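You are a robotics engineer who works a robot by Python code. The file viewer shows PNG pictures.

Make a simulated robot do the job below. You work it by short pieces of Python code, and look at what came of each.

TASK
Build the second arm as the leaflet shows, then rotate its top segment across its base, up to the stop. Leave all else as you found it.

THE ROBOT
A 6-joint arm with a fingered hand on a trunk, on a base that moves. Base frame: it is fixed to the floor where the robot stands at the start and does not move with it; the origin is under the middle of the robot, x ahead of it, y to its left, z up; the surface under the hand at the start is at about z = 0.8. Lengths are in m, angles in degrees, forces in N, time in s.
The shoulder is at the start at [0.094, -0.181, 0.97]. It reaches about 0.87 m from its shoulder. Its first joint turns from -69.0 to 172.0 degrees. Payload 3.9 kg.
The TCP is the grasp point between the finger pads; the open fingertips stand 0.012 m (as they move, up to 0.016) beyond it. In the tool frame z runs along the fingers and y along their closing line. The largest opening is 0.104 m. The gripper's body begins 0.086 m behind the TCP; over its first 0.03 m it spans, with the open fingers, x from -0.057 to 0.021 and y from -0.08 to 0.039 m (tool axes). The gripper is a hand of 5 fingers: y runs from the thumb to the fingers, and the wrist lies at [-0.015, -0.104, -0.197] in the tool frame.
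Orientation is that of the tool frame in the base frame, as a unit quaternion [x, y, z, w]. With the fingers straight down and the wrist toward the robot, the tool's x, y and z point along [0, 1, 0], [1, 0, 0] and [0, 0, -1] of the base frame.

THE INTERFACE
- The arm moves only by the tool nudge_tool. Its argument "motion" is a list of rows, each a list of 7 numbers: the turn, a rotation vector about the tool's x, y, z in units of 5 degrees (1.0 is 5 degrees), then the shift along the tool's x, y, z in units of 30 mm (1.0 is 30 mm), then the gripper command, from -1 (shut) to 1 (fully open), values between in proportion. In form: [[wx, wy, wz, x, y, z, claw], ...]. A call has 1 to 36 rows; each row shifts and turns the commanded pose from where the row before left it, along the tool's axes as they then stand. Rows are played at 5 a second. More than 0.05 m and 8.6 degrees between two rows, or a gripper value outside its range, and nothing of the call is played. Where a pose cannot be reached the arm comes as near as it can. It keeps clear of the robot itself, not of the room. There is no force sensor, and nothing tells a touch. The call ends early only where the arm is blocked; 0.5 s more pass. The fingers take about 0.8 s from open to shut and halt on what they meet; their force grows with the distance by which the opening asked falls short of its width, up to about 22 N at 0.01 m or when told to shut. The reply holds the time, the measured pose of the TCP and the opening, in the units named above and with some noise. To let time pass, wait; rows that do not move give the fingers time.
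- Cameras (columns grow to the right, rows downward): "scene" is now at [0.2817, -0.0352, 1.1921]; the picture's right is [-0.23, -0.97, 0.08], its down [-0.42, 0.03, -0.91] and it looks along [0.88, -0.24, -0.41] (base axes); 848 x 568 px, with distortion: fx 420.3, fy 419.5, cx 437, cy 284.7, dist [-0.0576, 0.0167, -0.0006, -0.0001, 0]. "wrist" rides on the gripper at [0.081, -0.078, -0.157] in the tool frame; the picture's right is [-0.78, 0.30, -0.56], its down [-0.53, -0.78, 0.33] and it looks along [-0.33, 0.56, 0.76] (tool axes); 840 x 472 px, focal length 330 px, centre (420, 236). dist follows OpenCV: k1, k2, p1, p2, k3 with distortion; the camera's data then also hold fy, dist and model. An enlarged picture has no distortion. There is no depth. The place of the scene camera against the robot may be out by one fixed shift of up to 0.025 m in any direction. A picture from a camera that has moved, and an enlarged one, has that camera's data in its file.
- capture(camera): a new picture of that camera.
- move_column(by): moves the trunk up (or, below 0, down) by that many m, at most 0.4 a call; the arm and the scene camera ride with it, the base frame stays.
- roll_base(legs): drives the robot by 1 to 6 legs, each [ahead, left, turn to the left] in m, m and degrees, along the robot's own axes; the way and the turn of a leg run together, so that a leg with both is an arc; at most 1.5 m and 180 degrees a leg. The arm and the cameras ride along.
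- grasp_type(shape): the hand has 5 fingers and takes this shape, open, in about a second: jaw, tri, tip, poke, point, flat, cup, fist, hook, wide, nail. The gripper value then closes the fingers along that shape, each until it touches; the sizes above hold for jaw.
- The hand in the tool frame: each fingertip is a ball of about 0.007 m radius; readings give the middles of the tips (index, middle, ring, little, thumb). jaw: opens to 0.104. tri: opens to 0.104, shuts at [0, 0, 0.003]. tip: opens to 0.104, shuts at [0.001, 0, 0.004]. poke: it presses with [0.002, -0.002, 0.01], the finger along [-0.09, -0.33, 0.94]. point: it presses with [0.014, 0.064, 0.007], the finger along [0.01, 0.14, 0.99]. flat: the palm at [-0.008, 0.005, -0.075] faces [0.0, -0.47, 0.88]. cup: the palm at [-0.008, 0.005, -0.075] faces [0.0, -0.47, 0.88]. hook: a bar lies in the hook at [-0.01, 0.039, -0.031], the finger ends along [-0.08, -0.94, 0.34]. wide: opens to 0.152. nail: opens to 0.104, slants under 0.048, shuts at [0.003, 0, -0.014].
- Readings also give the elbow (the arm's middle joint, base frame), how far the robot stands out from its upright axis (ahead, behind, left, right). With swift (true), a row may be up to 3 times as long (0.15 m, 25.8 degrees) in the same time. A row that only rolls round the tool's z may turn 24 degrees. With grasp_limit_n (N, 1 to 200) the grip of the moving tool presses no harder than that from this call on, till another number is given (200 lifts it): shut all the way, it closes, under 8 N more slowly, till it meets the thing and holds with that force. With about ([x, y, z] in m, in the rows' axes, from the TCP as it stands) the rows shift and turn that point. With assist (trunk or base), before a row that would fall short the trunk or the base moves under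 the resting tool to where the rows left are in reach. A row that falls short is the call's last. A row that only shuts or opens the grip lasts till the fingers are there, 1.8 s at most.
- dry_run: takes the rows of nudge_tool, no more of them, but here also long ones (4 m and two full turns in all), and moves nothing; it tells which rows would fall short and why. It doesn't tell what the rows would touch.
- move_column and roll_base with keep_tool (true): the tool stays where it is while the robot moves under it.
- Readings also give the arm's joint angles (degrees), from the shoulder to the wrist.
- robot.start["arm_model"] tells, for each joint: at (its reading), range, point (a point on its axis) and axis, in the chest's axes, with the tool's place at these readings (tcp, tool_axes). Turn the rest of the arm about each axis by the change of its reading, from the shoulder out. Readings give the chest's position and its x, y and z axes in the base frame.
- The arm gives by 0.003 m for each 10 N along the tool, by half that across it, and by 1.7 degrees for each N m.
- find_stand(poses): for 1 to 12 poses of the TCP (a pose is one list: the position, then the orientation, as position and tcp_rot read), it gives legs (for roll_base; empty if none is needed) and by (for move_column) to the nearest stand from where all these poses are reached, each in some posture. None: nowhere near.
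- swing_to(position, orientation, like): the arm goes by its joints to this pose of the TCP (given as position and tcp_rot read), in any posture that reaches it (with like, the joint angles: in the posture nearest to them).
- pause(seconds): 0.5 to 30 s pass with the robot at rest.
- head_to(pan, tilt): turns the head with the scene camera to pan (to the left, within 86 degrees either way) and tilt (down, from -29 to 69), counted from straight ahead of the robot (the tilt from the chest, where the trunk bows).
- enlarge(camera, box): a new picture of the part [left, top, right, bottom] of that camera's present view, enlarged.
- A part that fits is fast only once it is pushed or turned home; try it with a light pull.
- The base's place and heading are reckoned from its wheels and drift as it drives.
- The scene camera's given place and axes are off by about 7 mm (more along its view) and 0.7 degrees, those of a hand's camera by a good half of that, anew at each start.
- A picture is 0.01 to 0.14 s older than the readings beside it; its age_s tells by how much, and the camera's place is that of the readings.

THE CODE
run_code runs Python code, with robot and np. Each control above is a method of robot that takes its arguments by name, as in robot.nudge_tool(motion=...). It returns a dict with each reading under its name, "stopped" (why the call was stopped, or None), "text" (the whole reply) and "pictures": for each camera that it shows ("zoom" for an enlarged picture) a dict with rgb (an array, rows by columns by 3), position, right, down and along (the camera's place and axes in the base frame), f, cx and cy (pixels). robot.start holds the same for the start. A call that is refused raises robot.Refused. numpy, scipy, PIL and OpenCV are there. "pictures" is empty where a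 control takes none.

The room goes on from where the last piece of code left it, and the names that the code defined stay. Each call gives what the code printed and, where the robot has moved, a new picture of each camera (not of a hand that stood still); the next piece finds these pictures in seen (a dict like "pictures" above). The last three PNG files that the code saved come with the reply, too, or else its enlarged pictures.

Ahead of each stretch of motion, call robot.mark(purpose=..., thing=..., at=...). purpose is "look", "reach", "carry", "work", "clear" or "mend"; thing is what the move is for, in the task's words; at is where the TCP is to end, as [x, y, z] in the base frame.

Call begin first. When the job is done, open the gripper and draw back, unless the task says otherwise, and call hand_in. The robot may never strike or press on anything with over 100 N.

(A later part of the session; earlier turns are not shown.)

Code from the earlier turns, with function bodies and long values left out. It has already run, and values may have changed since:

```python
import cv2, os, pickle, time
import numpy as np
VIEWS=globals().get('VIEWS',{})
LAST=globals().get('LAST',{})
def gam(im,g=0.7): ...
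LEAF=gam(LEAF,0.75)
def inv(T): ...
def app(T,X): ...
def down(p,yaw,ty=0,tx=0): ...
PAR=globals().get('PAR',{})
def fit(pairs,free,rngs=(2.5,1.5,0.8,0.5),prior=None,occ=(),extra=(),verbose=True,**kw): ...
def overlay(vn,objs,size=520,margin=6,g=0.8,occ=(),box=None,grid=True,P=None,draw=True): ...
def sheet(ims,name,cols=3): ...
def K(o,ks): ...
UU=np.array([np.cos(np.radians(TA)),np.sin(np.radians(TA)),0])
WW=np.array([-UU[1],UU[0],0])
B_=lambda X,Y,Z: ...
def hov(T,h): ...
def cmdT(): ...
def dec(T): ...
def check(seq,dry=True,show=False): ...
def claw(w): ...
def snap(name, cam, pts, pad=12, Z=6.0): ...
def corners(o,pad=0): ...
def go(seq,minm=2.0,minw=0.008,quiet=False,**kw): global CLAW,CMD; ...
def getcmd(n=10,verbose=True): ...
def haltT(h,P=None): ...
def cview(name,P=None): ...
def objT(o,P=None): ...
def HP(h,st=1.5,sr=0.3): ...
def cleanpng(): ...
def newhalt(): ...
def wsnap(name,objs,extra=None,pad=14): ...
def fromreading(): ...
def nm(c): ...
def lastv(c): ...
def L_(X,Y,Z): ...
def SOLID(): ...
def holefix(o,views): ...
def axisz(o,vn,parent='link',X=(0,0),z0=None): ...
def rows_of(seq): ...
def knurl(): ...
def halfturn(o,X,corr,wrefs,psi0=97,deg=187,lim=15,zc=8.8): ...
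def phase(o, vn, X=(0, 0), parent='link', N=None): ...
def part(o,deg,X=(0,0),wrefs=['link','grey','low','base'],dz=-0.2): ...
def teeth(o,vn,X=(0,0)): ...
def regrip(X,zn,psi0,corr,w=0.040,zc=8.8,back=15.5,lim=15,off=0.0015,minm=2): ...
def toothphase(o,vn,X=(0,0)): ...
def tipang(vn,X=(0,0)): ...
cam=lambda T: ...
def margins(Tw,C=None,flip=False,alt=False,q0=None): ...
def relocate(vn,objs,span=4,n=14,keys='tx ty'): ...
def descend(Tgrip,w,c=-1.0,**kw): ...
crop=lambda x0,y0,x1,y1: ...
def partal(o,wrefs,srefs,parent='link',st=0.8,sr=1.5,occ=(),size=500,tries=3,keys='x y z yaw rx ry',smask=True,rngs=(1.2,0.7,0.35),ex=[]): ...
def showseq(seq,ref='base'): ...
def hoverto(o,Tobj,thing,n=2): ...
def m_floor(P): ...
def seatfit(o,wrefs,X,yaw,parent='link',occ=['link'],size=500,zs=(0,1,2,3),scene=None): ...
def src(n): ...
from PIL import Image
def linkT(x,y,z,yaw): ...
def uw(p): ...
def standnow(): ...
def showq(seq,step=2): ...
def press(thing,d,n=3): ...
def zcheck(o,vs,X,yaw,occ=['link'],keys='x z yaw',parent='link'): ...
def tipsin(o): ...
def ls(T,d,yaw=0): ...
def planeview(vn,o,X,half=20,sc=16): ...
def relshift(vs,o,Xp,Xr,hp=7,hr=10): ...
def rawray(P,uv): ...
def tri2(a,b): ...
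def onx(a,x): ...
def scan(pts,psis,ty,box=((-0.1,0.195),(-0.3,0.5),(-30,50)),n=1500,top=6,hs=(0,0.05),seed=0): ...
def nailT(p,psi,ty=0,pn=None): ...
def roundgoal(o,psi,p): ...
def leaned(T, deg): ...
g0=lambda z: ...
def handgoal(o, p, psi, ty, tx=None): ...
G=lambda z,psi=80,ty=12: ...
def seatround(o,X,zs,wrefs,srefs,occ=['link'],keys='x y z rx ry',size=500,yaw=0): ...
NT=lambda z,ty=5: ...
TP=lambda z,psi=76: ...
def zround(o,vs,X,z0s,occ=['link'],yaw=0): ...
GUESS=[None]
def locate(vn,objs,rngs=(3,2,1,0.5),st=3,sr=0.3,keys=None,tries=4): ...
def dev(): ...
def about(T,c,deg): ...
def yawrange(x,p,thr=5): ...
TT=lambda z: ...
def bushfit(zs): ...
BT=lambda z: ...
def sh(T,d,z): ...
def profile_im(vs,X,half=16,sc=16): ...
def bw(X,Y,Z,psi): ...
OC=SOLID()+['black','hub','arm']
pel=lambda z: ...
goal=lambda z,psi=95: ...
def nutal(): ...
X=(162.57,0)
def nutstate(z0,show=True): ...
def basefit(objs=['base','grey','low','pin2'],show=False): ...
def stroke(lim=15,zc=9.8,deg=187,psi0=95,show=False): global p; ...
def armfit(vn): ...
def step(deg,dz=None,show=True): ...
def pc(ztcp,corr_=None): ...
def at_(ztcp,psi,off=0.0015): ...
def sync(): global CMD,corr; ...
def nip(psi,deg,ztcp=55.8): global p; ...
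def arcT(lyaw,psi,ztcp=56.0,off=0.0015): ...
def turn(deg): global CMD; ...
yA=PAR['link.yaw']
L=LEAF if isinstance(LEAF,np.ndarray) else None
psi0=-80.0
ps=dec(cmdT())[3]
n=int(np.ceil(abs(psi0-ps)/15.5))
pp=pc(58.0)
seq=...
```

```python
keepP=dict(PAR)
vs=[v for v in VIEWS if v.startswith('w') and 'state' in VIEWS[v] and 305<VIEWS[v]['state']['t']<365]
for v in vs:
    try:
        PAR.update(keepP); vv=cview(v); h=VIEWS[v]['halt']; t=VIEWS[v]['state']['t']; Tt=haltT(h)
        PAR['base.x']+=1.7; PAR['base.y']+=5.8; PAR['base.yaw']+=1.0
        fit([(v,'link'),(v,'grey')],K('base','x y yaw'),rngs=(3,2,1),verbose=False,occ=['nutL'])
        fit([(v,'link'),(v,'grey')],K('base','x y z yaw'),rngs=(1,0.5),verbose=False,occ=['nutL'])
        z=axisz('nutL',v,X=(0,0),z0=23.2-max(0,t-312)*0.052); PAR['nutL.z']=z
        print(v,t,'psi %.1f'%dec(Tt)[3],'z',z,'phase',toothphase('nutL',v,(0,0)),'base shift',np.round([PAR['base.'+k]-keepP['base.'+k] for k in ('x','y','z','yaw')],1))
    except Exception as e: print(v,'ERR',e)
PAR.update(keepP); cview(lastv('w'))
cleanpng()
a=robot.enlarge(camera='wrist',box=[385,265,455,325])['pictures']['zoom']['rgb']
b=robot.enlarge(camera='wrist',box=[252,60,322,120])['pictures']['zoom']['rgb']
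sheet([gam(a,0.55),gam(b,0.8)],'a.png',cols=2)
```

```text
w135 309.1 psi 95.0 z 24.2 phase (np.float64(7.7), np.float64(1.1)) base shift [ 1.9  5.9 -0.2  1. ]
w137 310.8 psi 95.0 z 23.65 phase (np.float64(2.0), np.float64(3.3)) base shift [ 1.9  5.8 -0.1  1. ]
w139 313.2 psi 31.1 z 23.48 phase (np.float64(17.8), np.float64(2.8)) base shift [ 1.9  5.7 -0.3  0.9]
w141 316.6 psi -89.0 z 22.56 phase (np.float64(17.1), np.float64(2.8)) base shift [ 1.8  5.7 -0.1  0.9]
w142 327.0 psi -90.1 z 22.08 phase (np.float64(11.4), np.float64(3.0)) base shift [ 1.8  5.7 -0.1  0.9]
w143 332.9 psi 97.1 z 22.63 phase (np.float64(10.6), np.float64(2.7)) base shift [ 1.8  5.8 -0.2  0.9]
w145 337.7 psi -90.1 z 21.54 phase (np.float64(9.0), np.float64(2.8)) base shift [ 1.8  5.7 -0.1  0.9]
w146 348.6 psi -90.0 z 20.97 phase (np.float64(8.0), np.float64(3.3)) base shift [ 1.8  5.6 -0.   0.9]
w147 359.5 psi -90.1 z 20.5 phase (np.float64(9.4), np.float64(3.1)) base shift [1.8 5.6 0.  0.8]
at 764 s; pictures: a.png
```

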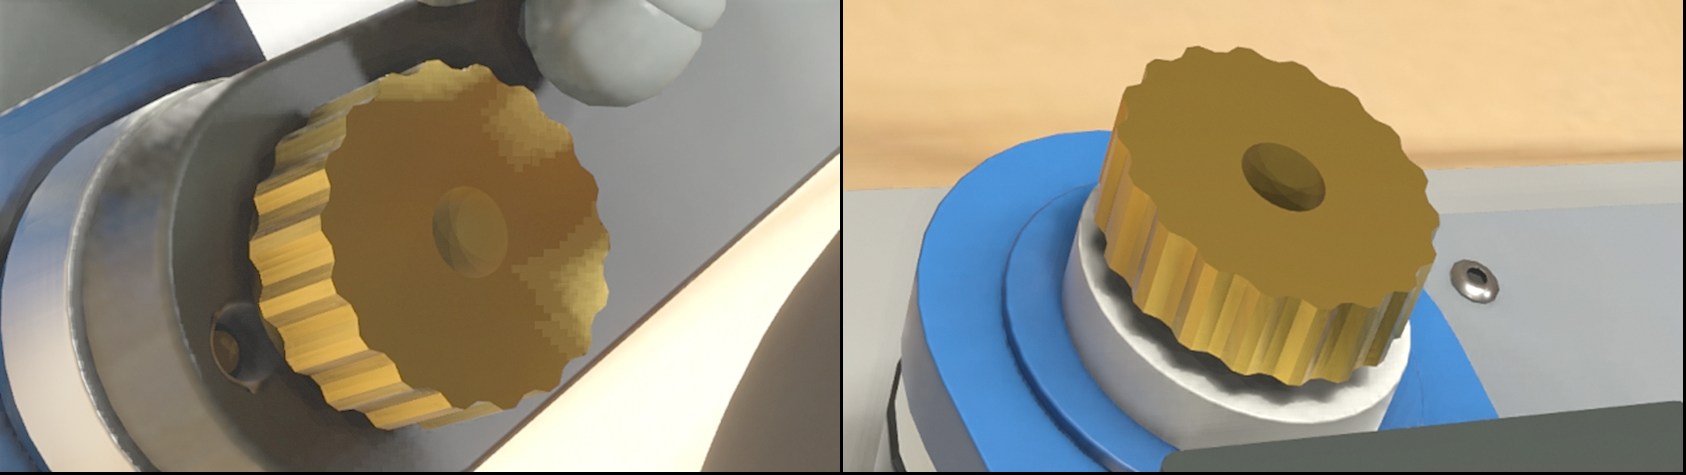

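```python
corr=(0.4,-1.8,-0.5); GUESS[0]=list(corr)
yA=PAR['link.yaw']; yB=-5.0; ZT=56.8
def sw(y): return arcT(y,psi0+(y-yA)*0.985,ZT)
robot.mark(purpose='work',thing='top segment',at=[float(x) for x in sw(0.7)[:3,3]])
seq=[(sw(yA),claw(0.033)),(sw(yA),-1.0)]
v=np.array([1,2,3.2,4.2]+[5]*12+[4.2,3.2,2.2,1.2,0.6]); ys=yA+np.cumsum(v)/v.sum()*(yB-yA)
seq+=[(sw(y),-1.0) for y in ys]
go(seq,grasp_limit_n=10); PAR['link.yaw']=yB
CMD=getcmd(n=14); print(LAST['fingertips'])
s=basefit(objs=['base','pin1','pin2'],show=True)
```

```text
rows 23 min margin 7 at 1 end 43 wall 0.172 max dq 7 end q [ 42  24   0  61  23 -67  -6]
t 769.2 pos [ 708.5 -204.4  909.7] yaw 4.3 z-axis [-0.004  0.004 -1.   ] w 0.0208 q [41.1, 24.0, 0.0, 62.9, 22.2, -68.0, -5.5] stopped None
   meas-cmd mm [-1.45  0.78  0.55] deg(tool) [ 0.24  0.25 -0.28]
getcmd n 70 rms 0.58 vs tracked mm [0.49 0.2  0.5 ] deg [ 0.01  0.02 -0.07] reading-cmd [-1.94  0.59  0.05]
[[0.0099, 0.0151, 0.0037], [-0.0079, 0.0159, 0.0039], [-0.0242, -0.0038, -0.0649], [-0.0372, -0.0068, -0.0703], [-0.0007, -0.0173, 0.0018]]
base.x=793.89(0.05) base.y=-67.02(0.04) base.yaw=-115.46(0.02) link.yaw=-4.98(0.03)
  res: s327/base n544 m0.14 s327/pin1 n240 m0.24 s327/arm n224 m0.22 s327/bush n32 m0.36 s327/black n546 m0.13
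base moved [ 0.01 -0.1  -0.08]
at 769 s; pictures: scene, wrist, m.png
```

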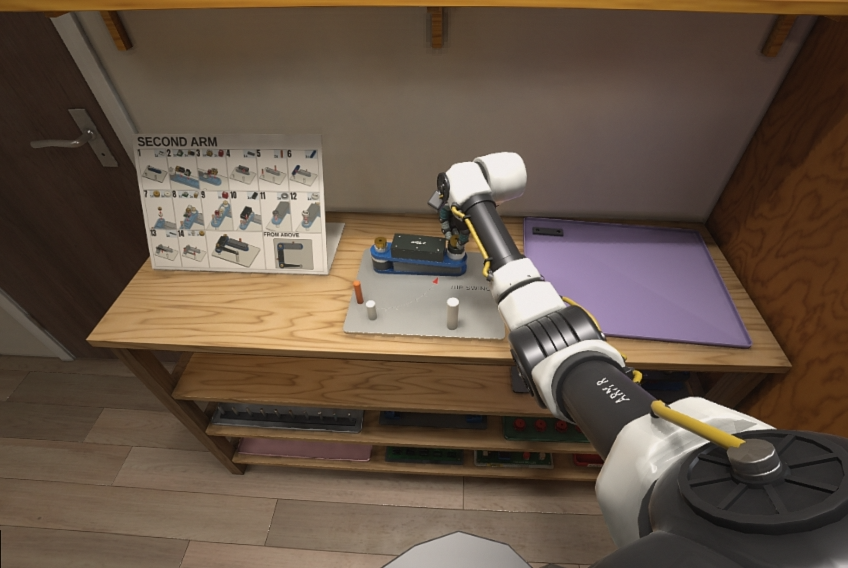

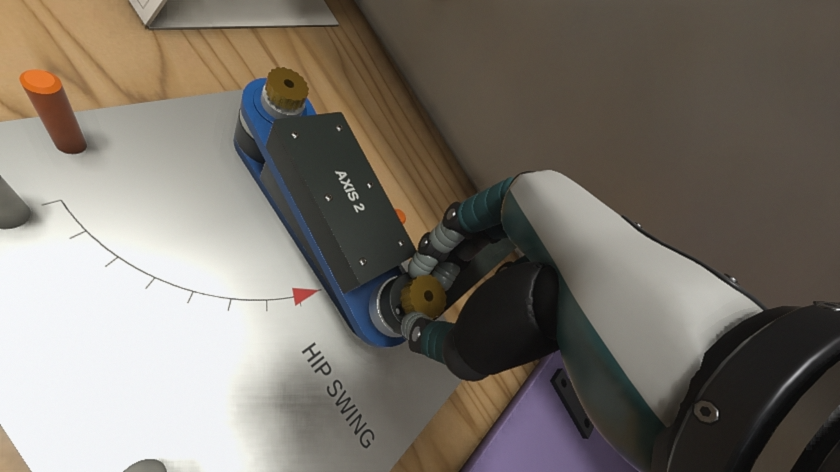

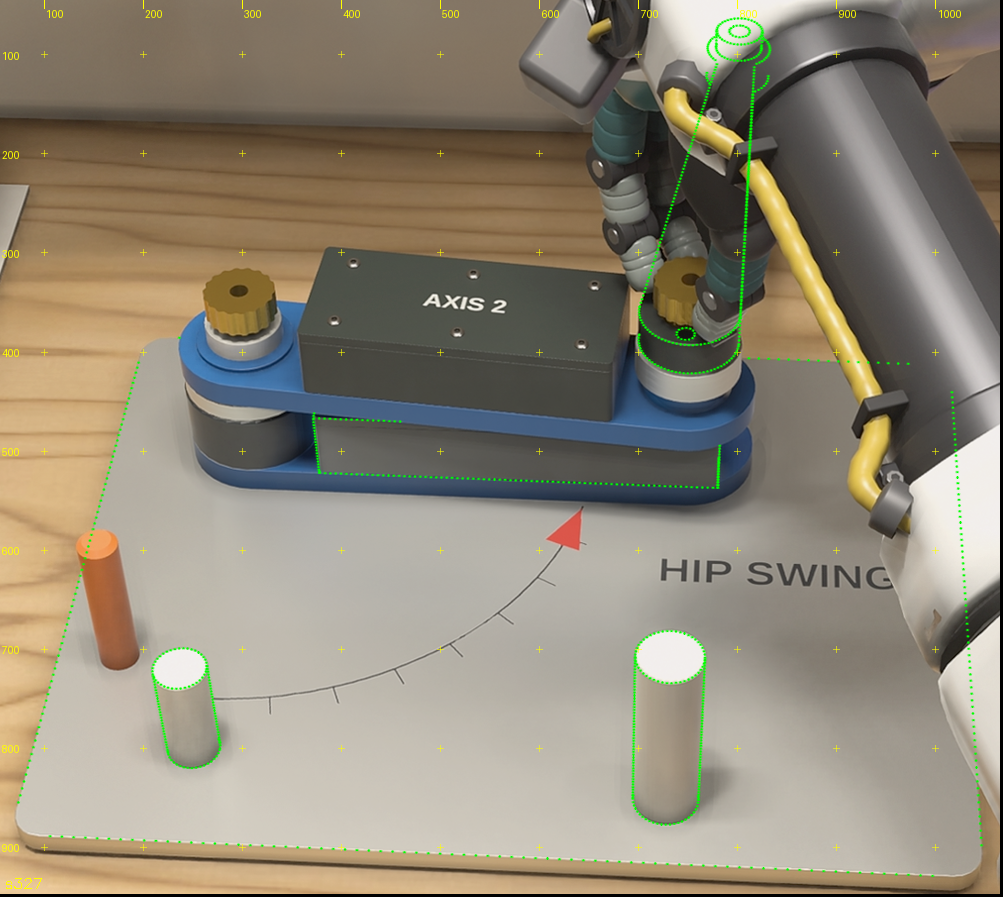

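```python
Tstart=cmdT(); hipW=app(objT('link'),np.zeros(3)); yS=PAR['link.yaw']
def on(y): return about(Tstart,hipW,y-yS)
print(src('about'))
seq=[(on(y),-1.0) for y in (-3.8,-2.4,-1.2,-0.4,0.2,0.6,0.9,1.15,1.3)]
go(seq); CMD=getcmd(n=12); PAR['link.yaw']=0.7; print(LAST['fingertips'])
def linkmeas(show=True):
    b0=[PAR['base.'+k] for k in ('x','y','yaw')]
    s=nm('s'); newhalt(); snap(s,'scene',np.vstack([corners(o) for o in ['base','link','arm']]),pad=12)
    fit([(s,o) for o in ['base','pin1','low']],K('base','x y yaw'),rngs=(3,1.5,0.8,0.4),occ=OC+['bush'],verbose=False)
    fit([(s,o) for o in ['black','link']],['link.yaw'],rngs=(3,2,1,0.5,0.35),occ=OC+['bush'])
    print('base moved',np.round(np.array([PAR['base.'+k] for k in ('x','y','yaw')])-b0,2))
    if show: cleanpng(); sheet([overlay(s,['base','black','link','pin1','pin2'],size=1000,occ=OC+['bush'])],'m.png')
    return s
s=linkmeas()
```

```text
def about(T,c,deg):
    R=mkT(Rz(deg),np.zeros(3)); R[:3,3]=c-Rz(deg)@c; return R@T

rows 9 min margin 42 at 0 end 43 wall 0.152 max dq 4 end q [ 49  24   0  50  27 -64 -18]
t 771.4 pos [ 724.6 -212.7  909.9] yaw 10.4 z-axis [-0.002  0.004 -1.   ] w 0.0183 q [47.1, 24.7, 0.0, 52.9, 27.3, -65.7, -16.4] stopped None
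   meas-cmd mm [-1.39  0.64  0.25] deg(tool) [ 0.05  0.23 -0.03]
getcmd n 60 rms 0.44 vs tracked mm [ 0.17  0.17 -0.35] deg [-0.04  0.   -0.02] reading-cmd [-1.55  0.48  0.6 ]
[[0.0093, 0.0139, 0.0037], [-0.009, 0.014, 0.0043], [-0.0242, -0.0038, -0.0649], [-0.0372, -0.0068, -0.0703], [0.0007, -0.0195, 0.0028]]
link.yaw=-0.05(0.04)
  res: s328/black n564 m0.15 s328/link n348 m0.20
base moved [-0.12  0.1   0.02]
at 771 s; pictures: scene, wrist, m.png
```

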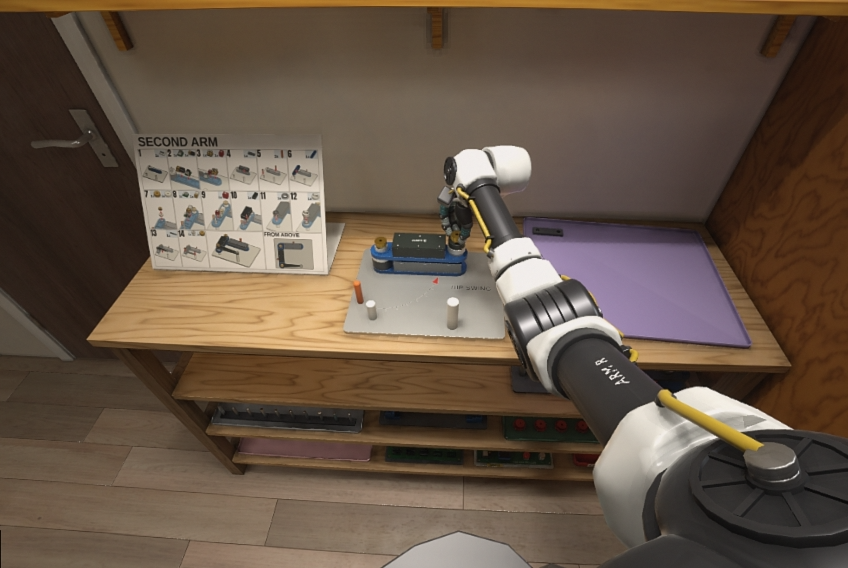

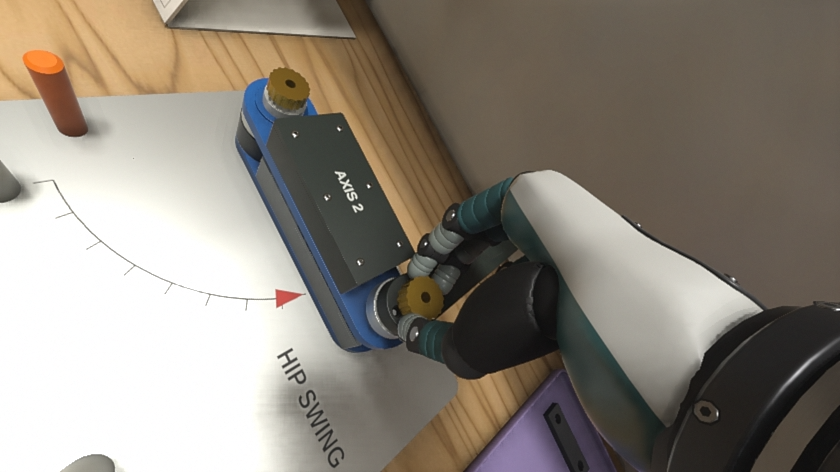

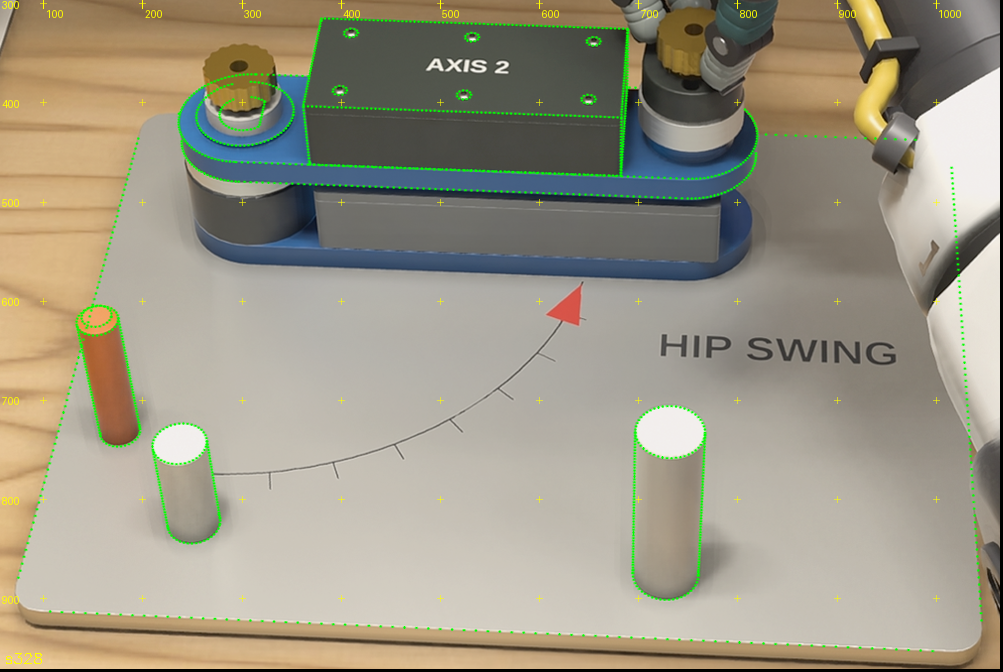

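```python
GUESS[0]=None
fromreading(); vn=wsnap(nm('w'),['link','black','pin1','nutR'],extra=[B_(-54,59,0),B_(-54,-100,0),B_(100,-100,0)],pad=8); locate(vn,['link','black','hub'],tries=3)
Tt=haltT(VIEWS[vn]['halt']); Lk=inv(objT('link'))@Tt; print('TCP in link',(Lk[:3,3]*1e3).round(1),'nut axis in tool',(app(inv(Tt),L_(162.57,0,53))*1e3).round(1))
v2=nm('w'); print(tipang(vn,X))
k0=dict(PAR)
# link angle against the plate, from the wrist picture alone
h=VIEWS[vn]['halt']
fit([(vn,o) for o in ['link','black','hub','base','pin1','low','grey']],list(HP(h,3,0.3))+['link.yaw'],rngs=(1.5,1,0.5,0.35),occ=SOLID())
cleanpng(); sheet([overlay(vn,['base','black','link','pin1','pin2','grey','low'],size=1100,occ=SOLID())],'m.png')
PAR['link.yaw']=k0['link.yaw']
# the same for the earlier picture at -5 degrees is not needed; pin2's place in the link frame:
print('pin2 in link',(app(inv(objT('link')),app(objT('pin2'),np.array([0,0,0.047])))*1e3).round(2),'contact at',PAR['l.r']+PAR['pin.d']/2)
```

```text
H206.tx=-0.64(0.10) H206.ty=-1.02(0.09) H206.tz=-0.64(0.18) H206.rx=0.12(0.09) H206.ry=-0.03(0.10) H206.rz=0.32(0.04)
  res: w329/link n370 m0.13 w329/black n523 m0.05 w329/hub n117 m0.09
TCP in link [162.6   1.8  56.8] nut axis in tool [ 1.  -1.4  3.8]
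(array([154.6,  93.2, -52.7]), array([17.4, 18.4, 18.1]), array([53.2, 52.5, 54. ]), np.float64(126.2))
H206.tx=-1.57(0.11) H206.ty=-0.63(0.07) H206.tz=-0.10(0.15) H206.rx=0.16(0.05) H206.ry=0.03(0.06) H206.rz=0.14(0.02) link.yaw=-0.36(0.03)
  res: w329/link n326 m0.13 w329/black n497 m0.07 w329/hub n118 m0.11 w329/base n51 m0.12 w329/pin1 n242 m0.05 w329/low n191 m0.09 w329/grey n161 m0.09
pin2 in link [109.85  33.02   5.  ] contact at 31.31574828048952
at 771 s; pictures: m.png
```

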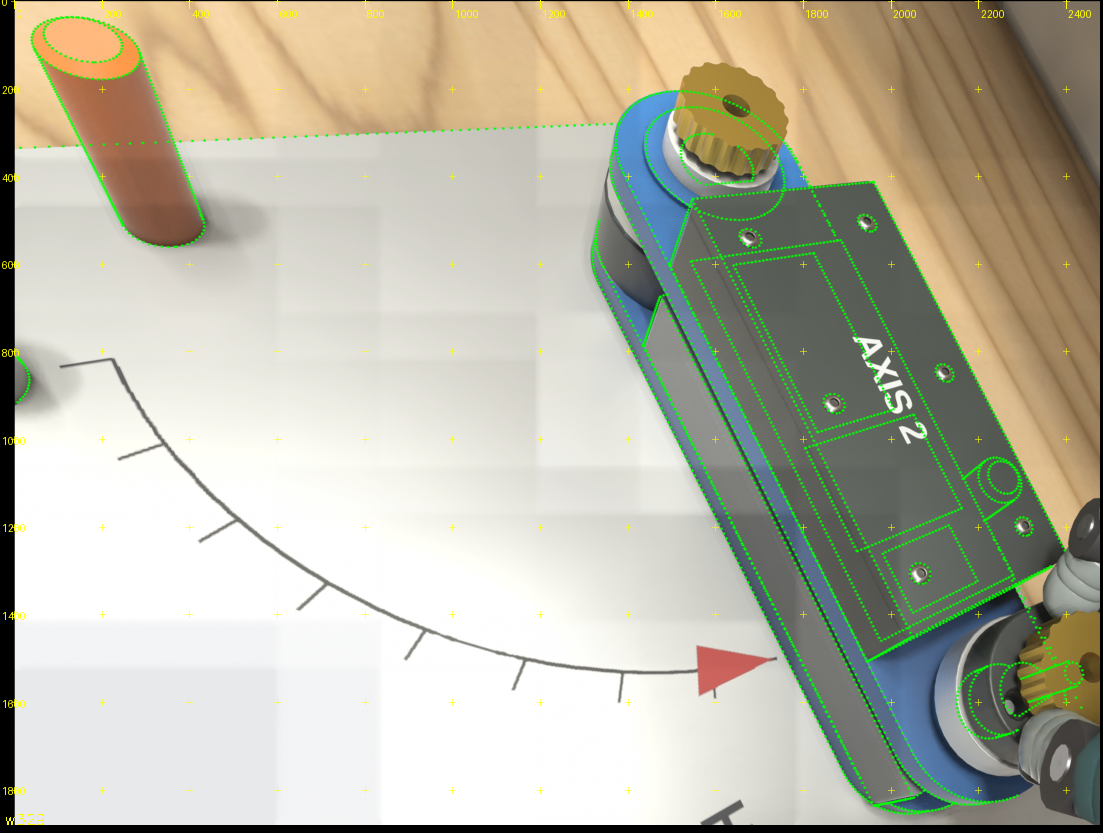

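```python
T0=cmdT(); 
def fw(d,dx=0.0):
    T=T0.copy(); T[:3,3]+=T0[:3,1]*d*1e-3+T0[:3,0]*dx*1e-3; return T
robot.mark(purpose='work',thing='top segment',at=[float(x) for x in fw(7,1)[:3,3]])
c=claw(0.034)
go([(fw(1.0,0.5),c),(fw(3,1),c),(fw(4.5,1),c),(fw(5.8,1),c),(fw(7.0,1),c),(fw(7.0,1),c)]); CMD=getcmd(n=12); print(LAST['fingertips'])
s=linkmeas()
fromreading(); vn=wsnap(nm('w'),['link','black','pin1','nutR'],extra=[B_(-54,59,0),B_(-54,-100,0),B_(100,-100,0)],pad=8); locate(vn,['link','black','hub'],tries=3); print(tipang(vn,X))
k0=PAR['link.yaw']; h=VIEWS[vn]['halt']
fit([(vn,o) for o in ['link','black','hub','base','pin1','low','grey']],list(HP(h,3,0.3))+['link.yaw'],rngs=(1.5,1,0.5,0.35),occ=SOLID()); PAR['link.yaw']=k0
```

```text
rows 6 min margin 37 at 5 end 37 wall 0.146 max dq 4 end q [ 51  24   0  45  27 -62 -19]
t 773.0 pos [ 731.4 -211.   908.8] yaw 10.2 z-axis [ 0.  0. -1.] w 0.0375 q [48.8, 24.0, 0.0, 50.1, 26.4, -64.3, -17.1] stopped None
   meas-cmd mm [-1.47 -0.12 -0.5 ] deg(tool) [ 0.03 -0.03  0.23]
getcmd n 60 rms 0.44 vs tracked mm [0.01 0.29 0.22] deg [ 0.01  0.   -0.01] reading-cmd [-1.48 -0.4  -0.72]
[[0.0085, 0.022, 0.0043], [-0.0089, 0.0239, 0.0041], [-0.0255, -0.0077, -0.056], [-0.037, -0.0081, -0.0623], [0.0001, -0.0279, 0.0033]]
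link.yaw=-0.11(0.04)
  res: s331/black n556 m0.14 s331/link n356 m0.18
base moved [ 0.05  0.03 -0.01]
H207.tx=0.26(0.10) H207.ty=-2.30(0.08) H207.tz=-2.11(0.19) H207.rx=0.05(0.09) H207.ry=-0.28(0.10) H207.rz=0.15(0.04)
  res: w332/link n411 m0.13 w332/black n490 m0.04 w332/hub n107 m0.09
(array([139.1, 109. , -50.1]), array([32.1, 34.7, 18.7]), array([51.4, 51.6, 52.1]), np.float64(126.2))
H207.tx=-0.64(0.10) H207.ty=-1.89(0.07) H207.tz=-1.56(0.15) H207.rx=0.03(0.05) H207.ry=-0.28(0.05) H207.rz=-0.01(0.02) link.yaw=-0.41(0.03)
  res: w332/link n360 m0.12 w332/black n506 m0.08 w332/hub n111 m0.12 w332/base n44 m0.10 w332/pin1 n239 m0.06 w332/low n186 m0.09 w332/grey n174 m0.08
at 773 s; pictures: scene, wrist, m.png
```

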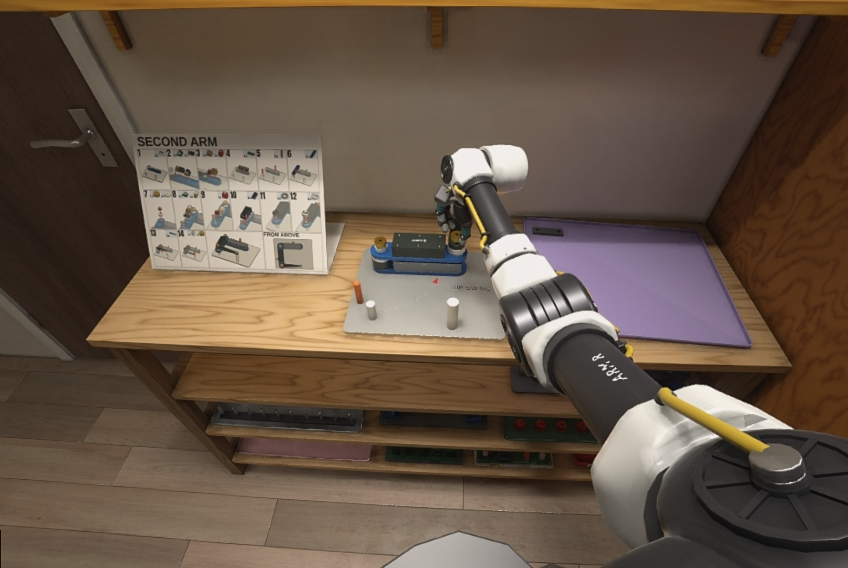

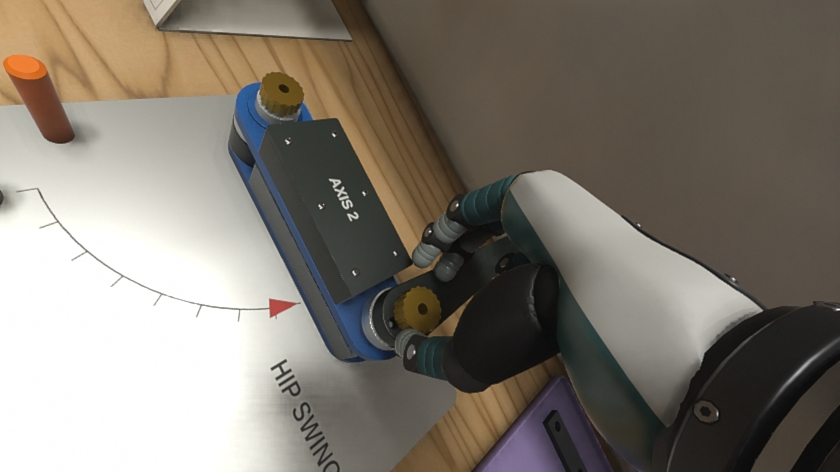

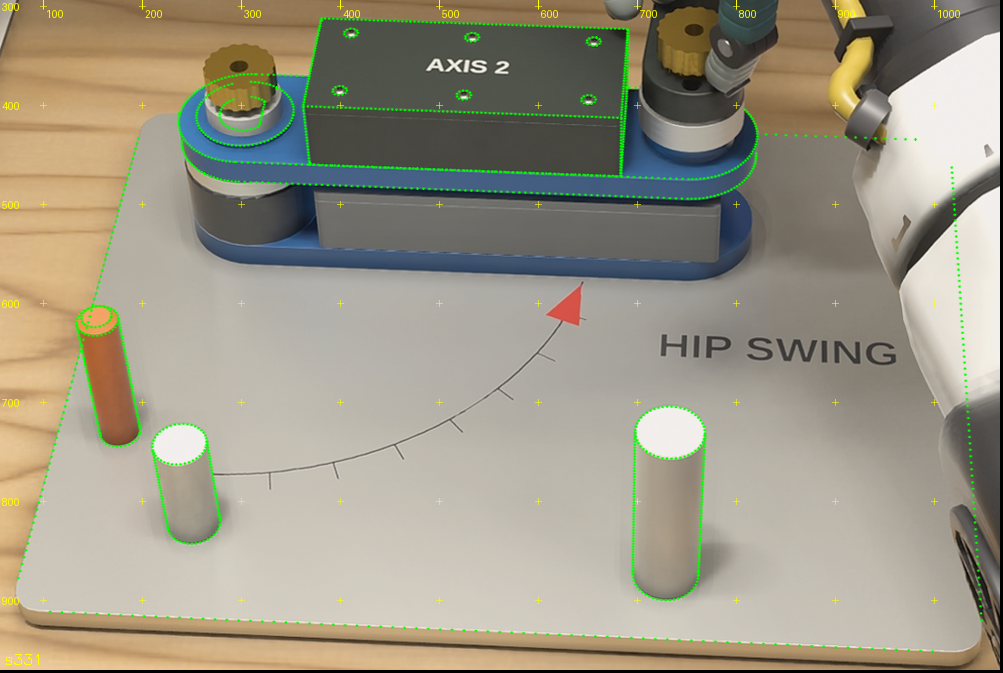

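```python
Tb=fw(-1.5,1); Tu=hov(Tb,0.03)
pe=0.56*UU+(-0.10)*WW+np.array([0,0,1.04]); Te=down(pe,-10)
seq=[(fw(3,1),claw(0.040)),(Tb,claw(0.046)),(hov(Tb,0.012),claw(0.046)),(Tu,claw(0.05))]
p0=Tu[:3,3]; ps0=dec(Tu)[3]; pm=p0+np.array([0,0,0.07])
for f in np.linspace(0,1,11)[1:]:
    g=f*f*(3-2*f)*0.5+f*0.5
    pt=(1-g)**2*p0+2*g*(1-g)*pm+g*g*pe; seq.append((down(pt,ps0+(-10-ps0)*g),min(1.0,claw(0.05)+2*f)))
check(seq,dry=True,show=True)
print(np.round([[*uw(T[:3,3])[:2],T[2,3]] for T,c in seq],3))
```

```text
rows 14 min margin -163 at 13 end -163 wall 0.150 max dq 34 end q [-16  97   0 127  69 -53  55]
[[  49   24    0   49   27  -64  -18   43]
 [  48   25    0   51   27  -65  -17   43]
 [  48   25    0   53   27  -67  -16   43]
 [  48   25    0   56   27  -69  -16   44]
 [  48   26    0   57   26  -71  -13   44]
 [  47   26    0   61   25  -73  -10   42]
 [  44   27    0   67   25  -76   -6   39]
 [  40   30    0   75   26  -79   -1   36]
 [  35   35    0   84   29  -82    5   33]
 [  27   43    0   95   35  -83   14   32]
 [  14   57    0  105   44  -78   27   32]
 [ -14   92    0  115   60  -50   51  -42]
 [ -15   94    0  122   66  -51   53 -123]
 [ -16   97    0  127   69  -53   55 -163]]
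dry: would fall short: row 12, 13, 14 (row 12: the arm can't take that pose from this posture; short by 0.024 m and 1.0 degrees; the last pose is in reach with the trunk moved by -0.35 m; with assist the robot looks for a place from which the rows are in reach)
fingertips at the last pose, as now bent (base frame): [[0.487, -0.335, 1.036], [0.485, -0.353, 1.036], [0.452, -0.363, 1.096], [0.448, -0.374,
[[ 0.75   0.117  0.909]
 [ 0.746  0.114  0.909]
 [ 0.746  0.114  0.921]
 [ 0.746  0.114  0.939]
 [ 0.746  0.114  0.948]
 [ 0.742  0.11   0.96 ]
 [ 0.734  0.1    0.973]
 [ 0.72   0.084  0.986]
 [ 0.7    0.061  0.999]
 [ 0.674  0.031  1.011]
 [ 0.644 -0.004  1.022]
 [ 0.612 -0.04   1.03 ]
 [ 0.583 -0.073  1.036]
 [ 0.56  -0.1    1.04 ]]
at 773 s; pictures: scene, wrist
```

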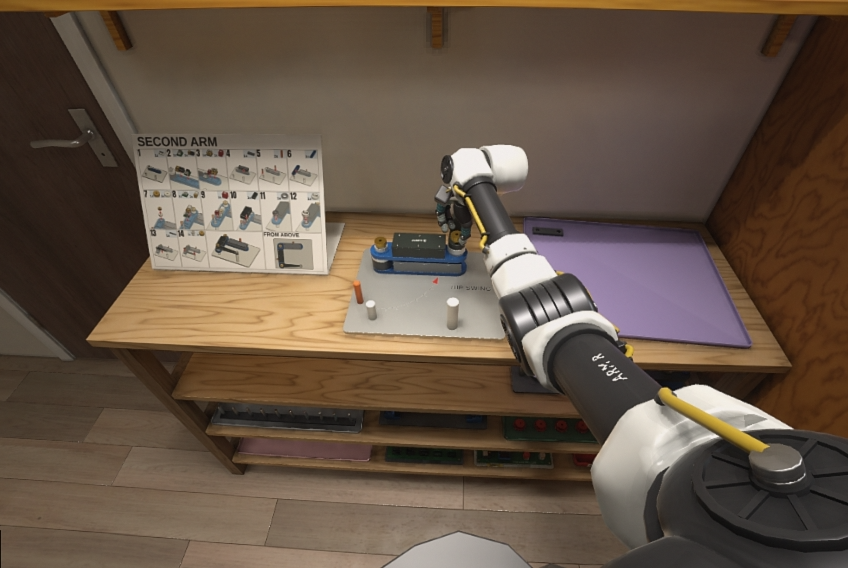

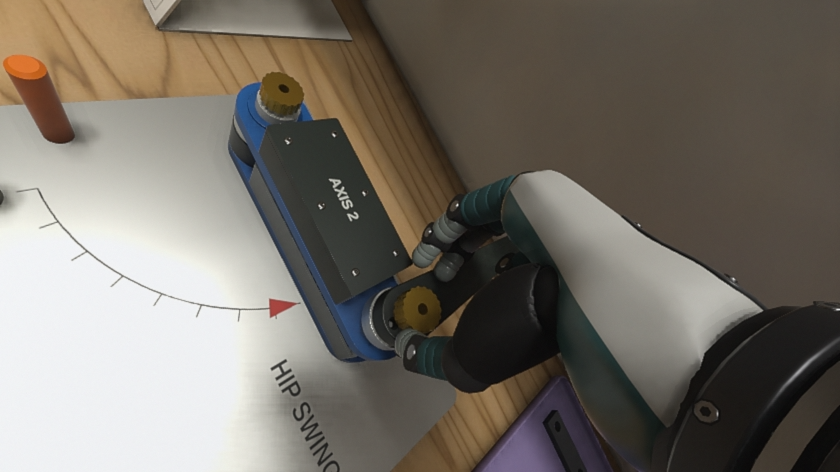

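```python
Tu=hov(Tb,0.11)
robot.mark(purpose='clear',thing='top segment',at=[float(x) for x in Tu[:3,3]])
seq=[(fw(3,1),claw(0.040)),(Tb,claw(0.046)),(hov(Tb,0.012),claw(0.046)),(hov(Tb,0.035),claw(0.05)),(hov(Tb,0.065),claw(0.075)),(hov(Tb,0.092),1.0),(Tu,1.0)]
go(seq); CMD=getcmd(n=10)
s=linkmeas(show=False)
fromreading(); vn=wsnap(nm('w'),['link','black','pin2','nutR','nutL'],pad=10); locate(vn,['link','black','hub'],tries=3)
cleanpng(); sheet([overlay(vn,['pin2'],size=700,margin=40),overlay(vn,['black','pin2','arm'],size=900,occ=SOLID())],'m.png',cols=2)
```

```text
rows 7 min margin 35 at 6 end 35 wall 0.150 max dq 4 end q [ 53  27   0  62  27 -80 -13]
t 775.0 pos [ 724.8 -214.  1018. ] yaw 10.2 z-axis [ 0.  0. -1.] w 0.0964 q [52.0, 27.0, 0.0, 64.2, 26.6, -80.7, -11.7] stopped None
   meas-cmd mm [ 0.22 -1.54 -1.3 ] deg(tool) [ 0.03 -0.03  0.23]
getcmd n 50 rms 0.45 vs tracked mm [-0.29 -0.2   0.12] deg [ 0.01 -0.07  0.  ] reading-cmd [ 0.49 -1.34 -1.42]
link.yaw=-0.13(0.04)
  res: s333/black n559 m0.14 s333/link n353 m0.20
base moved [-0.13 -0.13 -0.  ]
H208.tx=0.75(0.27) H208.ty=-2.94(0.25) H208.tz=-1.88(0.22) H208.rx=0.08(0.09) H208.ry=-0.29(0.11) H208.rz=0.14(0.03)
  res: w334/link n400 m0.11 w334/black n504 m0.05 w334/hub n139 m0.13
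at 787 s; pictures: scene, wrist, m.png
```

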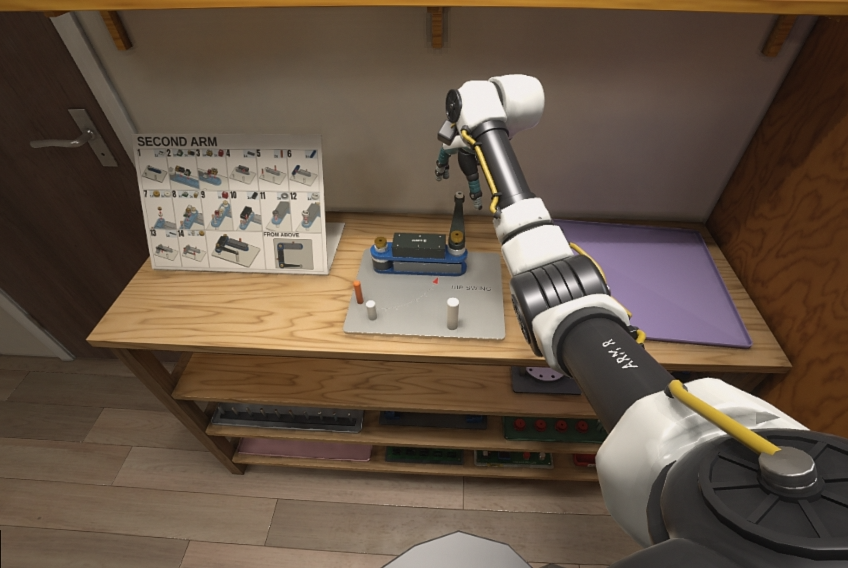

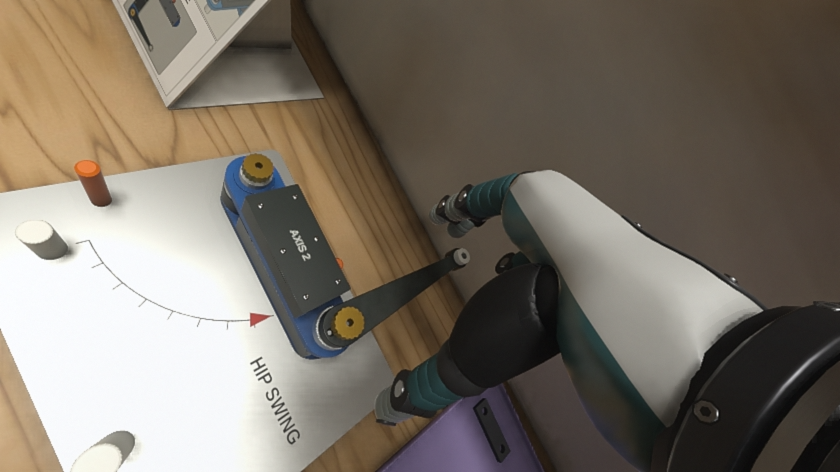

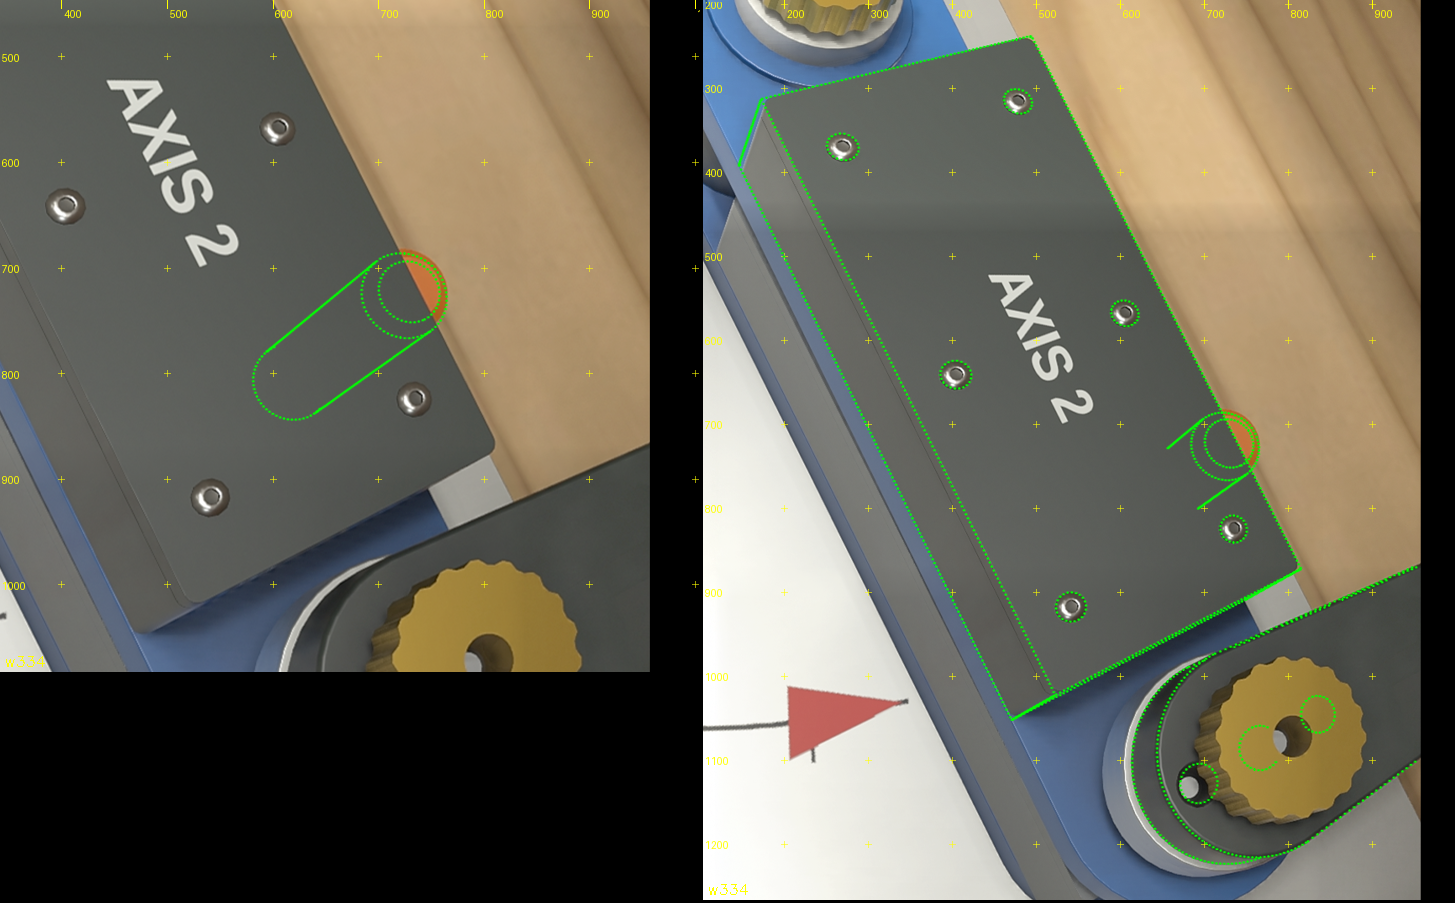

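```python
T0=cmdT(); p0=T0[:3,3]; pe=0.64*UU+0.0*WW+np.array([0,0,1.03]); ps0=dec(T0)[3]
seq=[(down(p0+(pe-p0)*(f*f*(3-2*f)),ps0),1.0) for f in np.linspace(0,1,8)[1:]]
m,w_=check(seq,dry=True,show=True)
```

```text
rows 7 min margin 26 at 6 end 26 wall 0.159 max dq 9 end q [ 13  63   0 104  59 -72  12]
[[ 51  28   0  65  28 -81 -12  34]
 [ 46  31   0  73  31 -83  -9  32]
 [ 40  36   0  82  36 -85  -5  30]
 [ 32  43   0  90  43 -84   0  31]
 [ 24  51   0  97  50 -81   5  34]
 [ 17  59   0 102  56 -75  10  33]
 [ 13  63   0 104  59 -72  12  26]]
dry: every row is in reach
fingertips at the last pose, as now bent (base frame): [[0.635, -0.266, 1.027], [0.638, -0.282, 1.026], [0.576, -0.31, 1.086], [0.577, -0.322, 1.092], [0.52, -0.294, 1.028]]
at 789 s; pictures: scene, wrist
```

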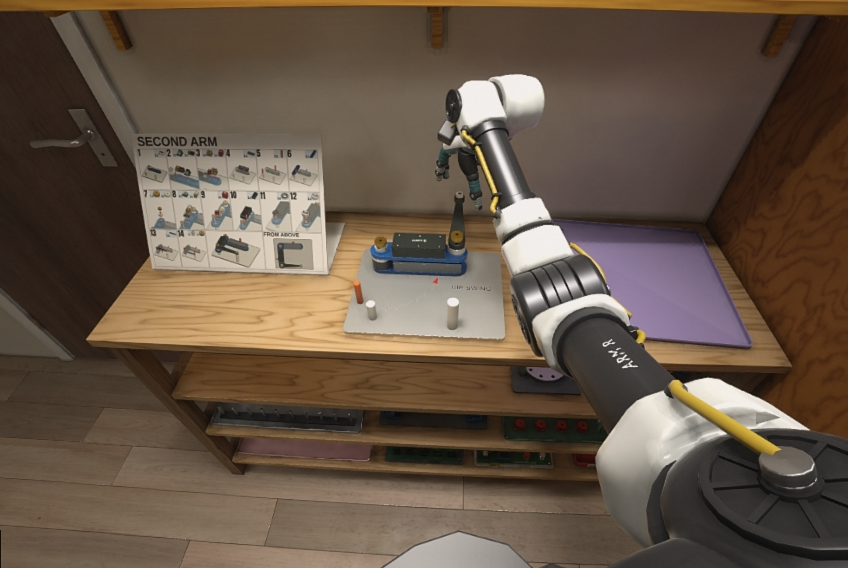

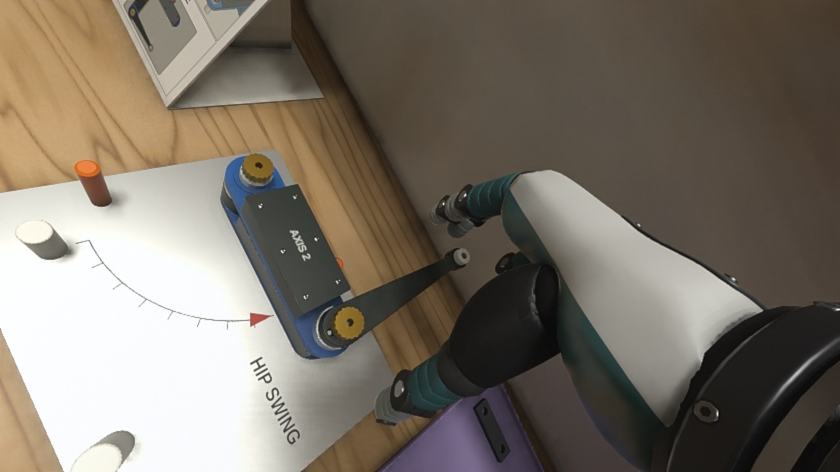

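```python
robot.mark(purpose='clear',thing='top segment',at=[float(x) for x in pe])
go(seq); CMD=getcmd(n=6,verbose=False)
s1=linkmeas(show=False); t1_=robot.capture(camera='scene').get('t')
s2=linkmeas(show=False); t2_=robot.capture(camera='scene').get('t'); print(t1_,t2_)
k0=dict(PAR)
fit([(s2,'arm'),(s2,'bush')],['arm.yaw'],rngs=(2,1,0.5),occ=OC+['bush']); 
cleanpng(); sheet([overlay(s2,['base','black','link','pin1','arm','bush','nutR','nutL'],size=1100,occ=OC+['bush'])],'m.png')
PAR.update(k0)
a=cview(s1)['rgb'].astype(float); b=cview(s2)['rgb'].astype(float)
if a.shape==b.shape:
    d=cv2.GaussianBlur(np.abs(a-b).mean(2),(0,0),2); print('diff max',d.max(),np.unravel_index(d.argmax(),d.shape)); Image.fromarray(np.clip(d*10,0,255).astype(np.uint8)).save('a.png')
```

```text
rows 7 min margin 26 at 6 end 26 wall 0.159 max dq 9 end q [ 13  63   0 104  59 -72  12]
t 792.4 pos [ 577.8 -270.4 1028.7] yaw 10.2 z-axis [ 0.  0. -1.] w 0.0964 q [11.7, 64.8, 0.0, 105.2, 59.1, -70.7, 14.4] stopped None
   meas-cmd mm [-1.97  0.65 -1.3 ] deg(tool) [0.   0.   0.23]
link.yaw=-0.15(0.04)
  res: s335/black n558 m0.14 s335/link n358 m0.23
base moved [0.05 0.   0.02]
link.yaw=-0.24(0.04)
  res: s336/black n550 m0.15 s336/link n355 m0.21
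base moved [0.01 0.05 0.  ]
None None
arm.yaw=89.40(0.02)
  res: s336/arm n313 m0.17 s336/bush n142 m0.16
diff max 16.830388585503897 (np.int64(364), np.int64(563))
at 805 s; pictures: scene, wrist, m.png, a.png
```

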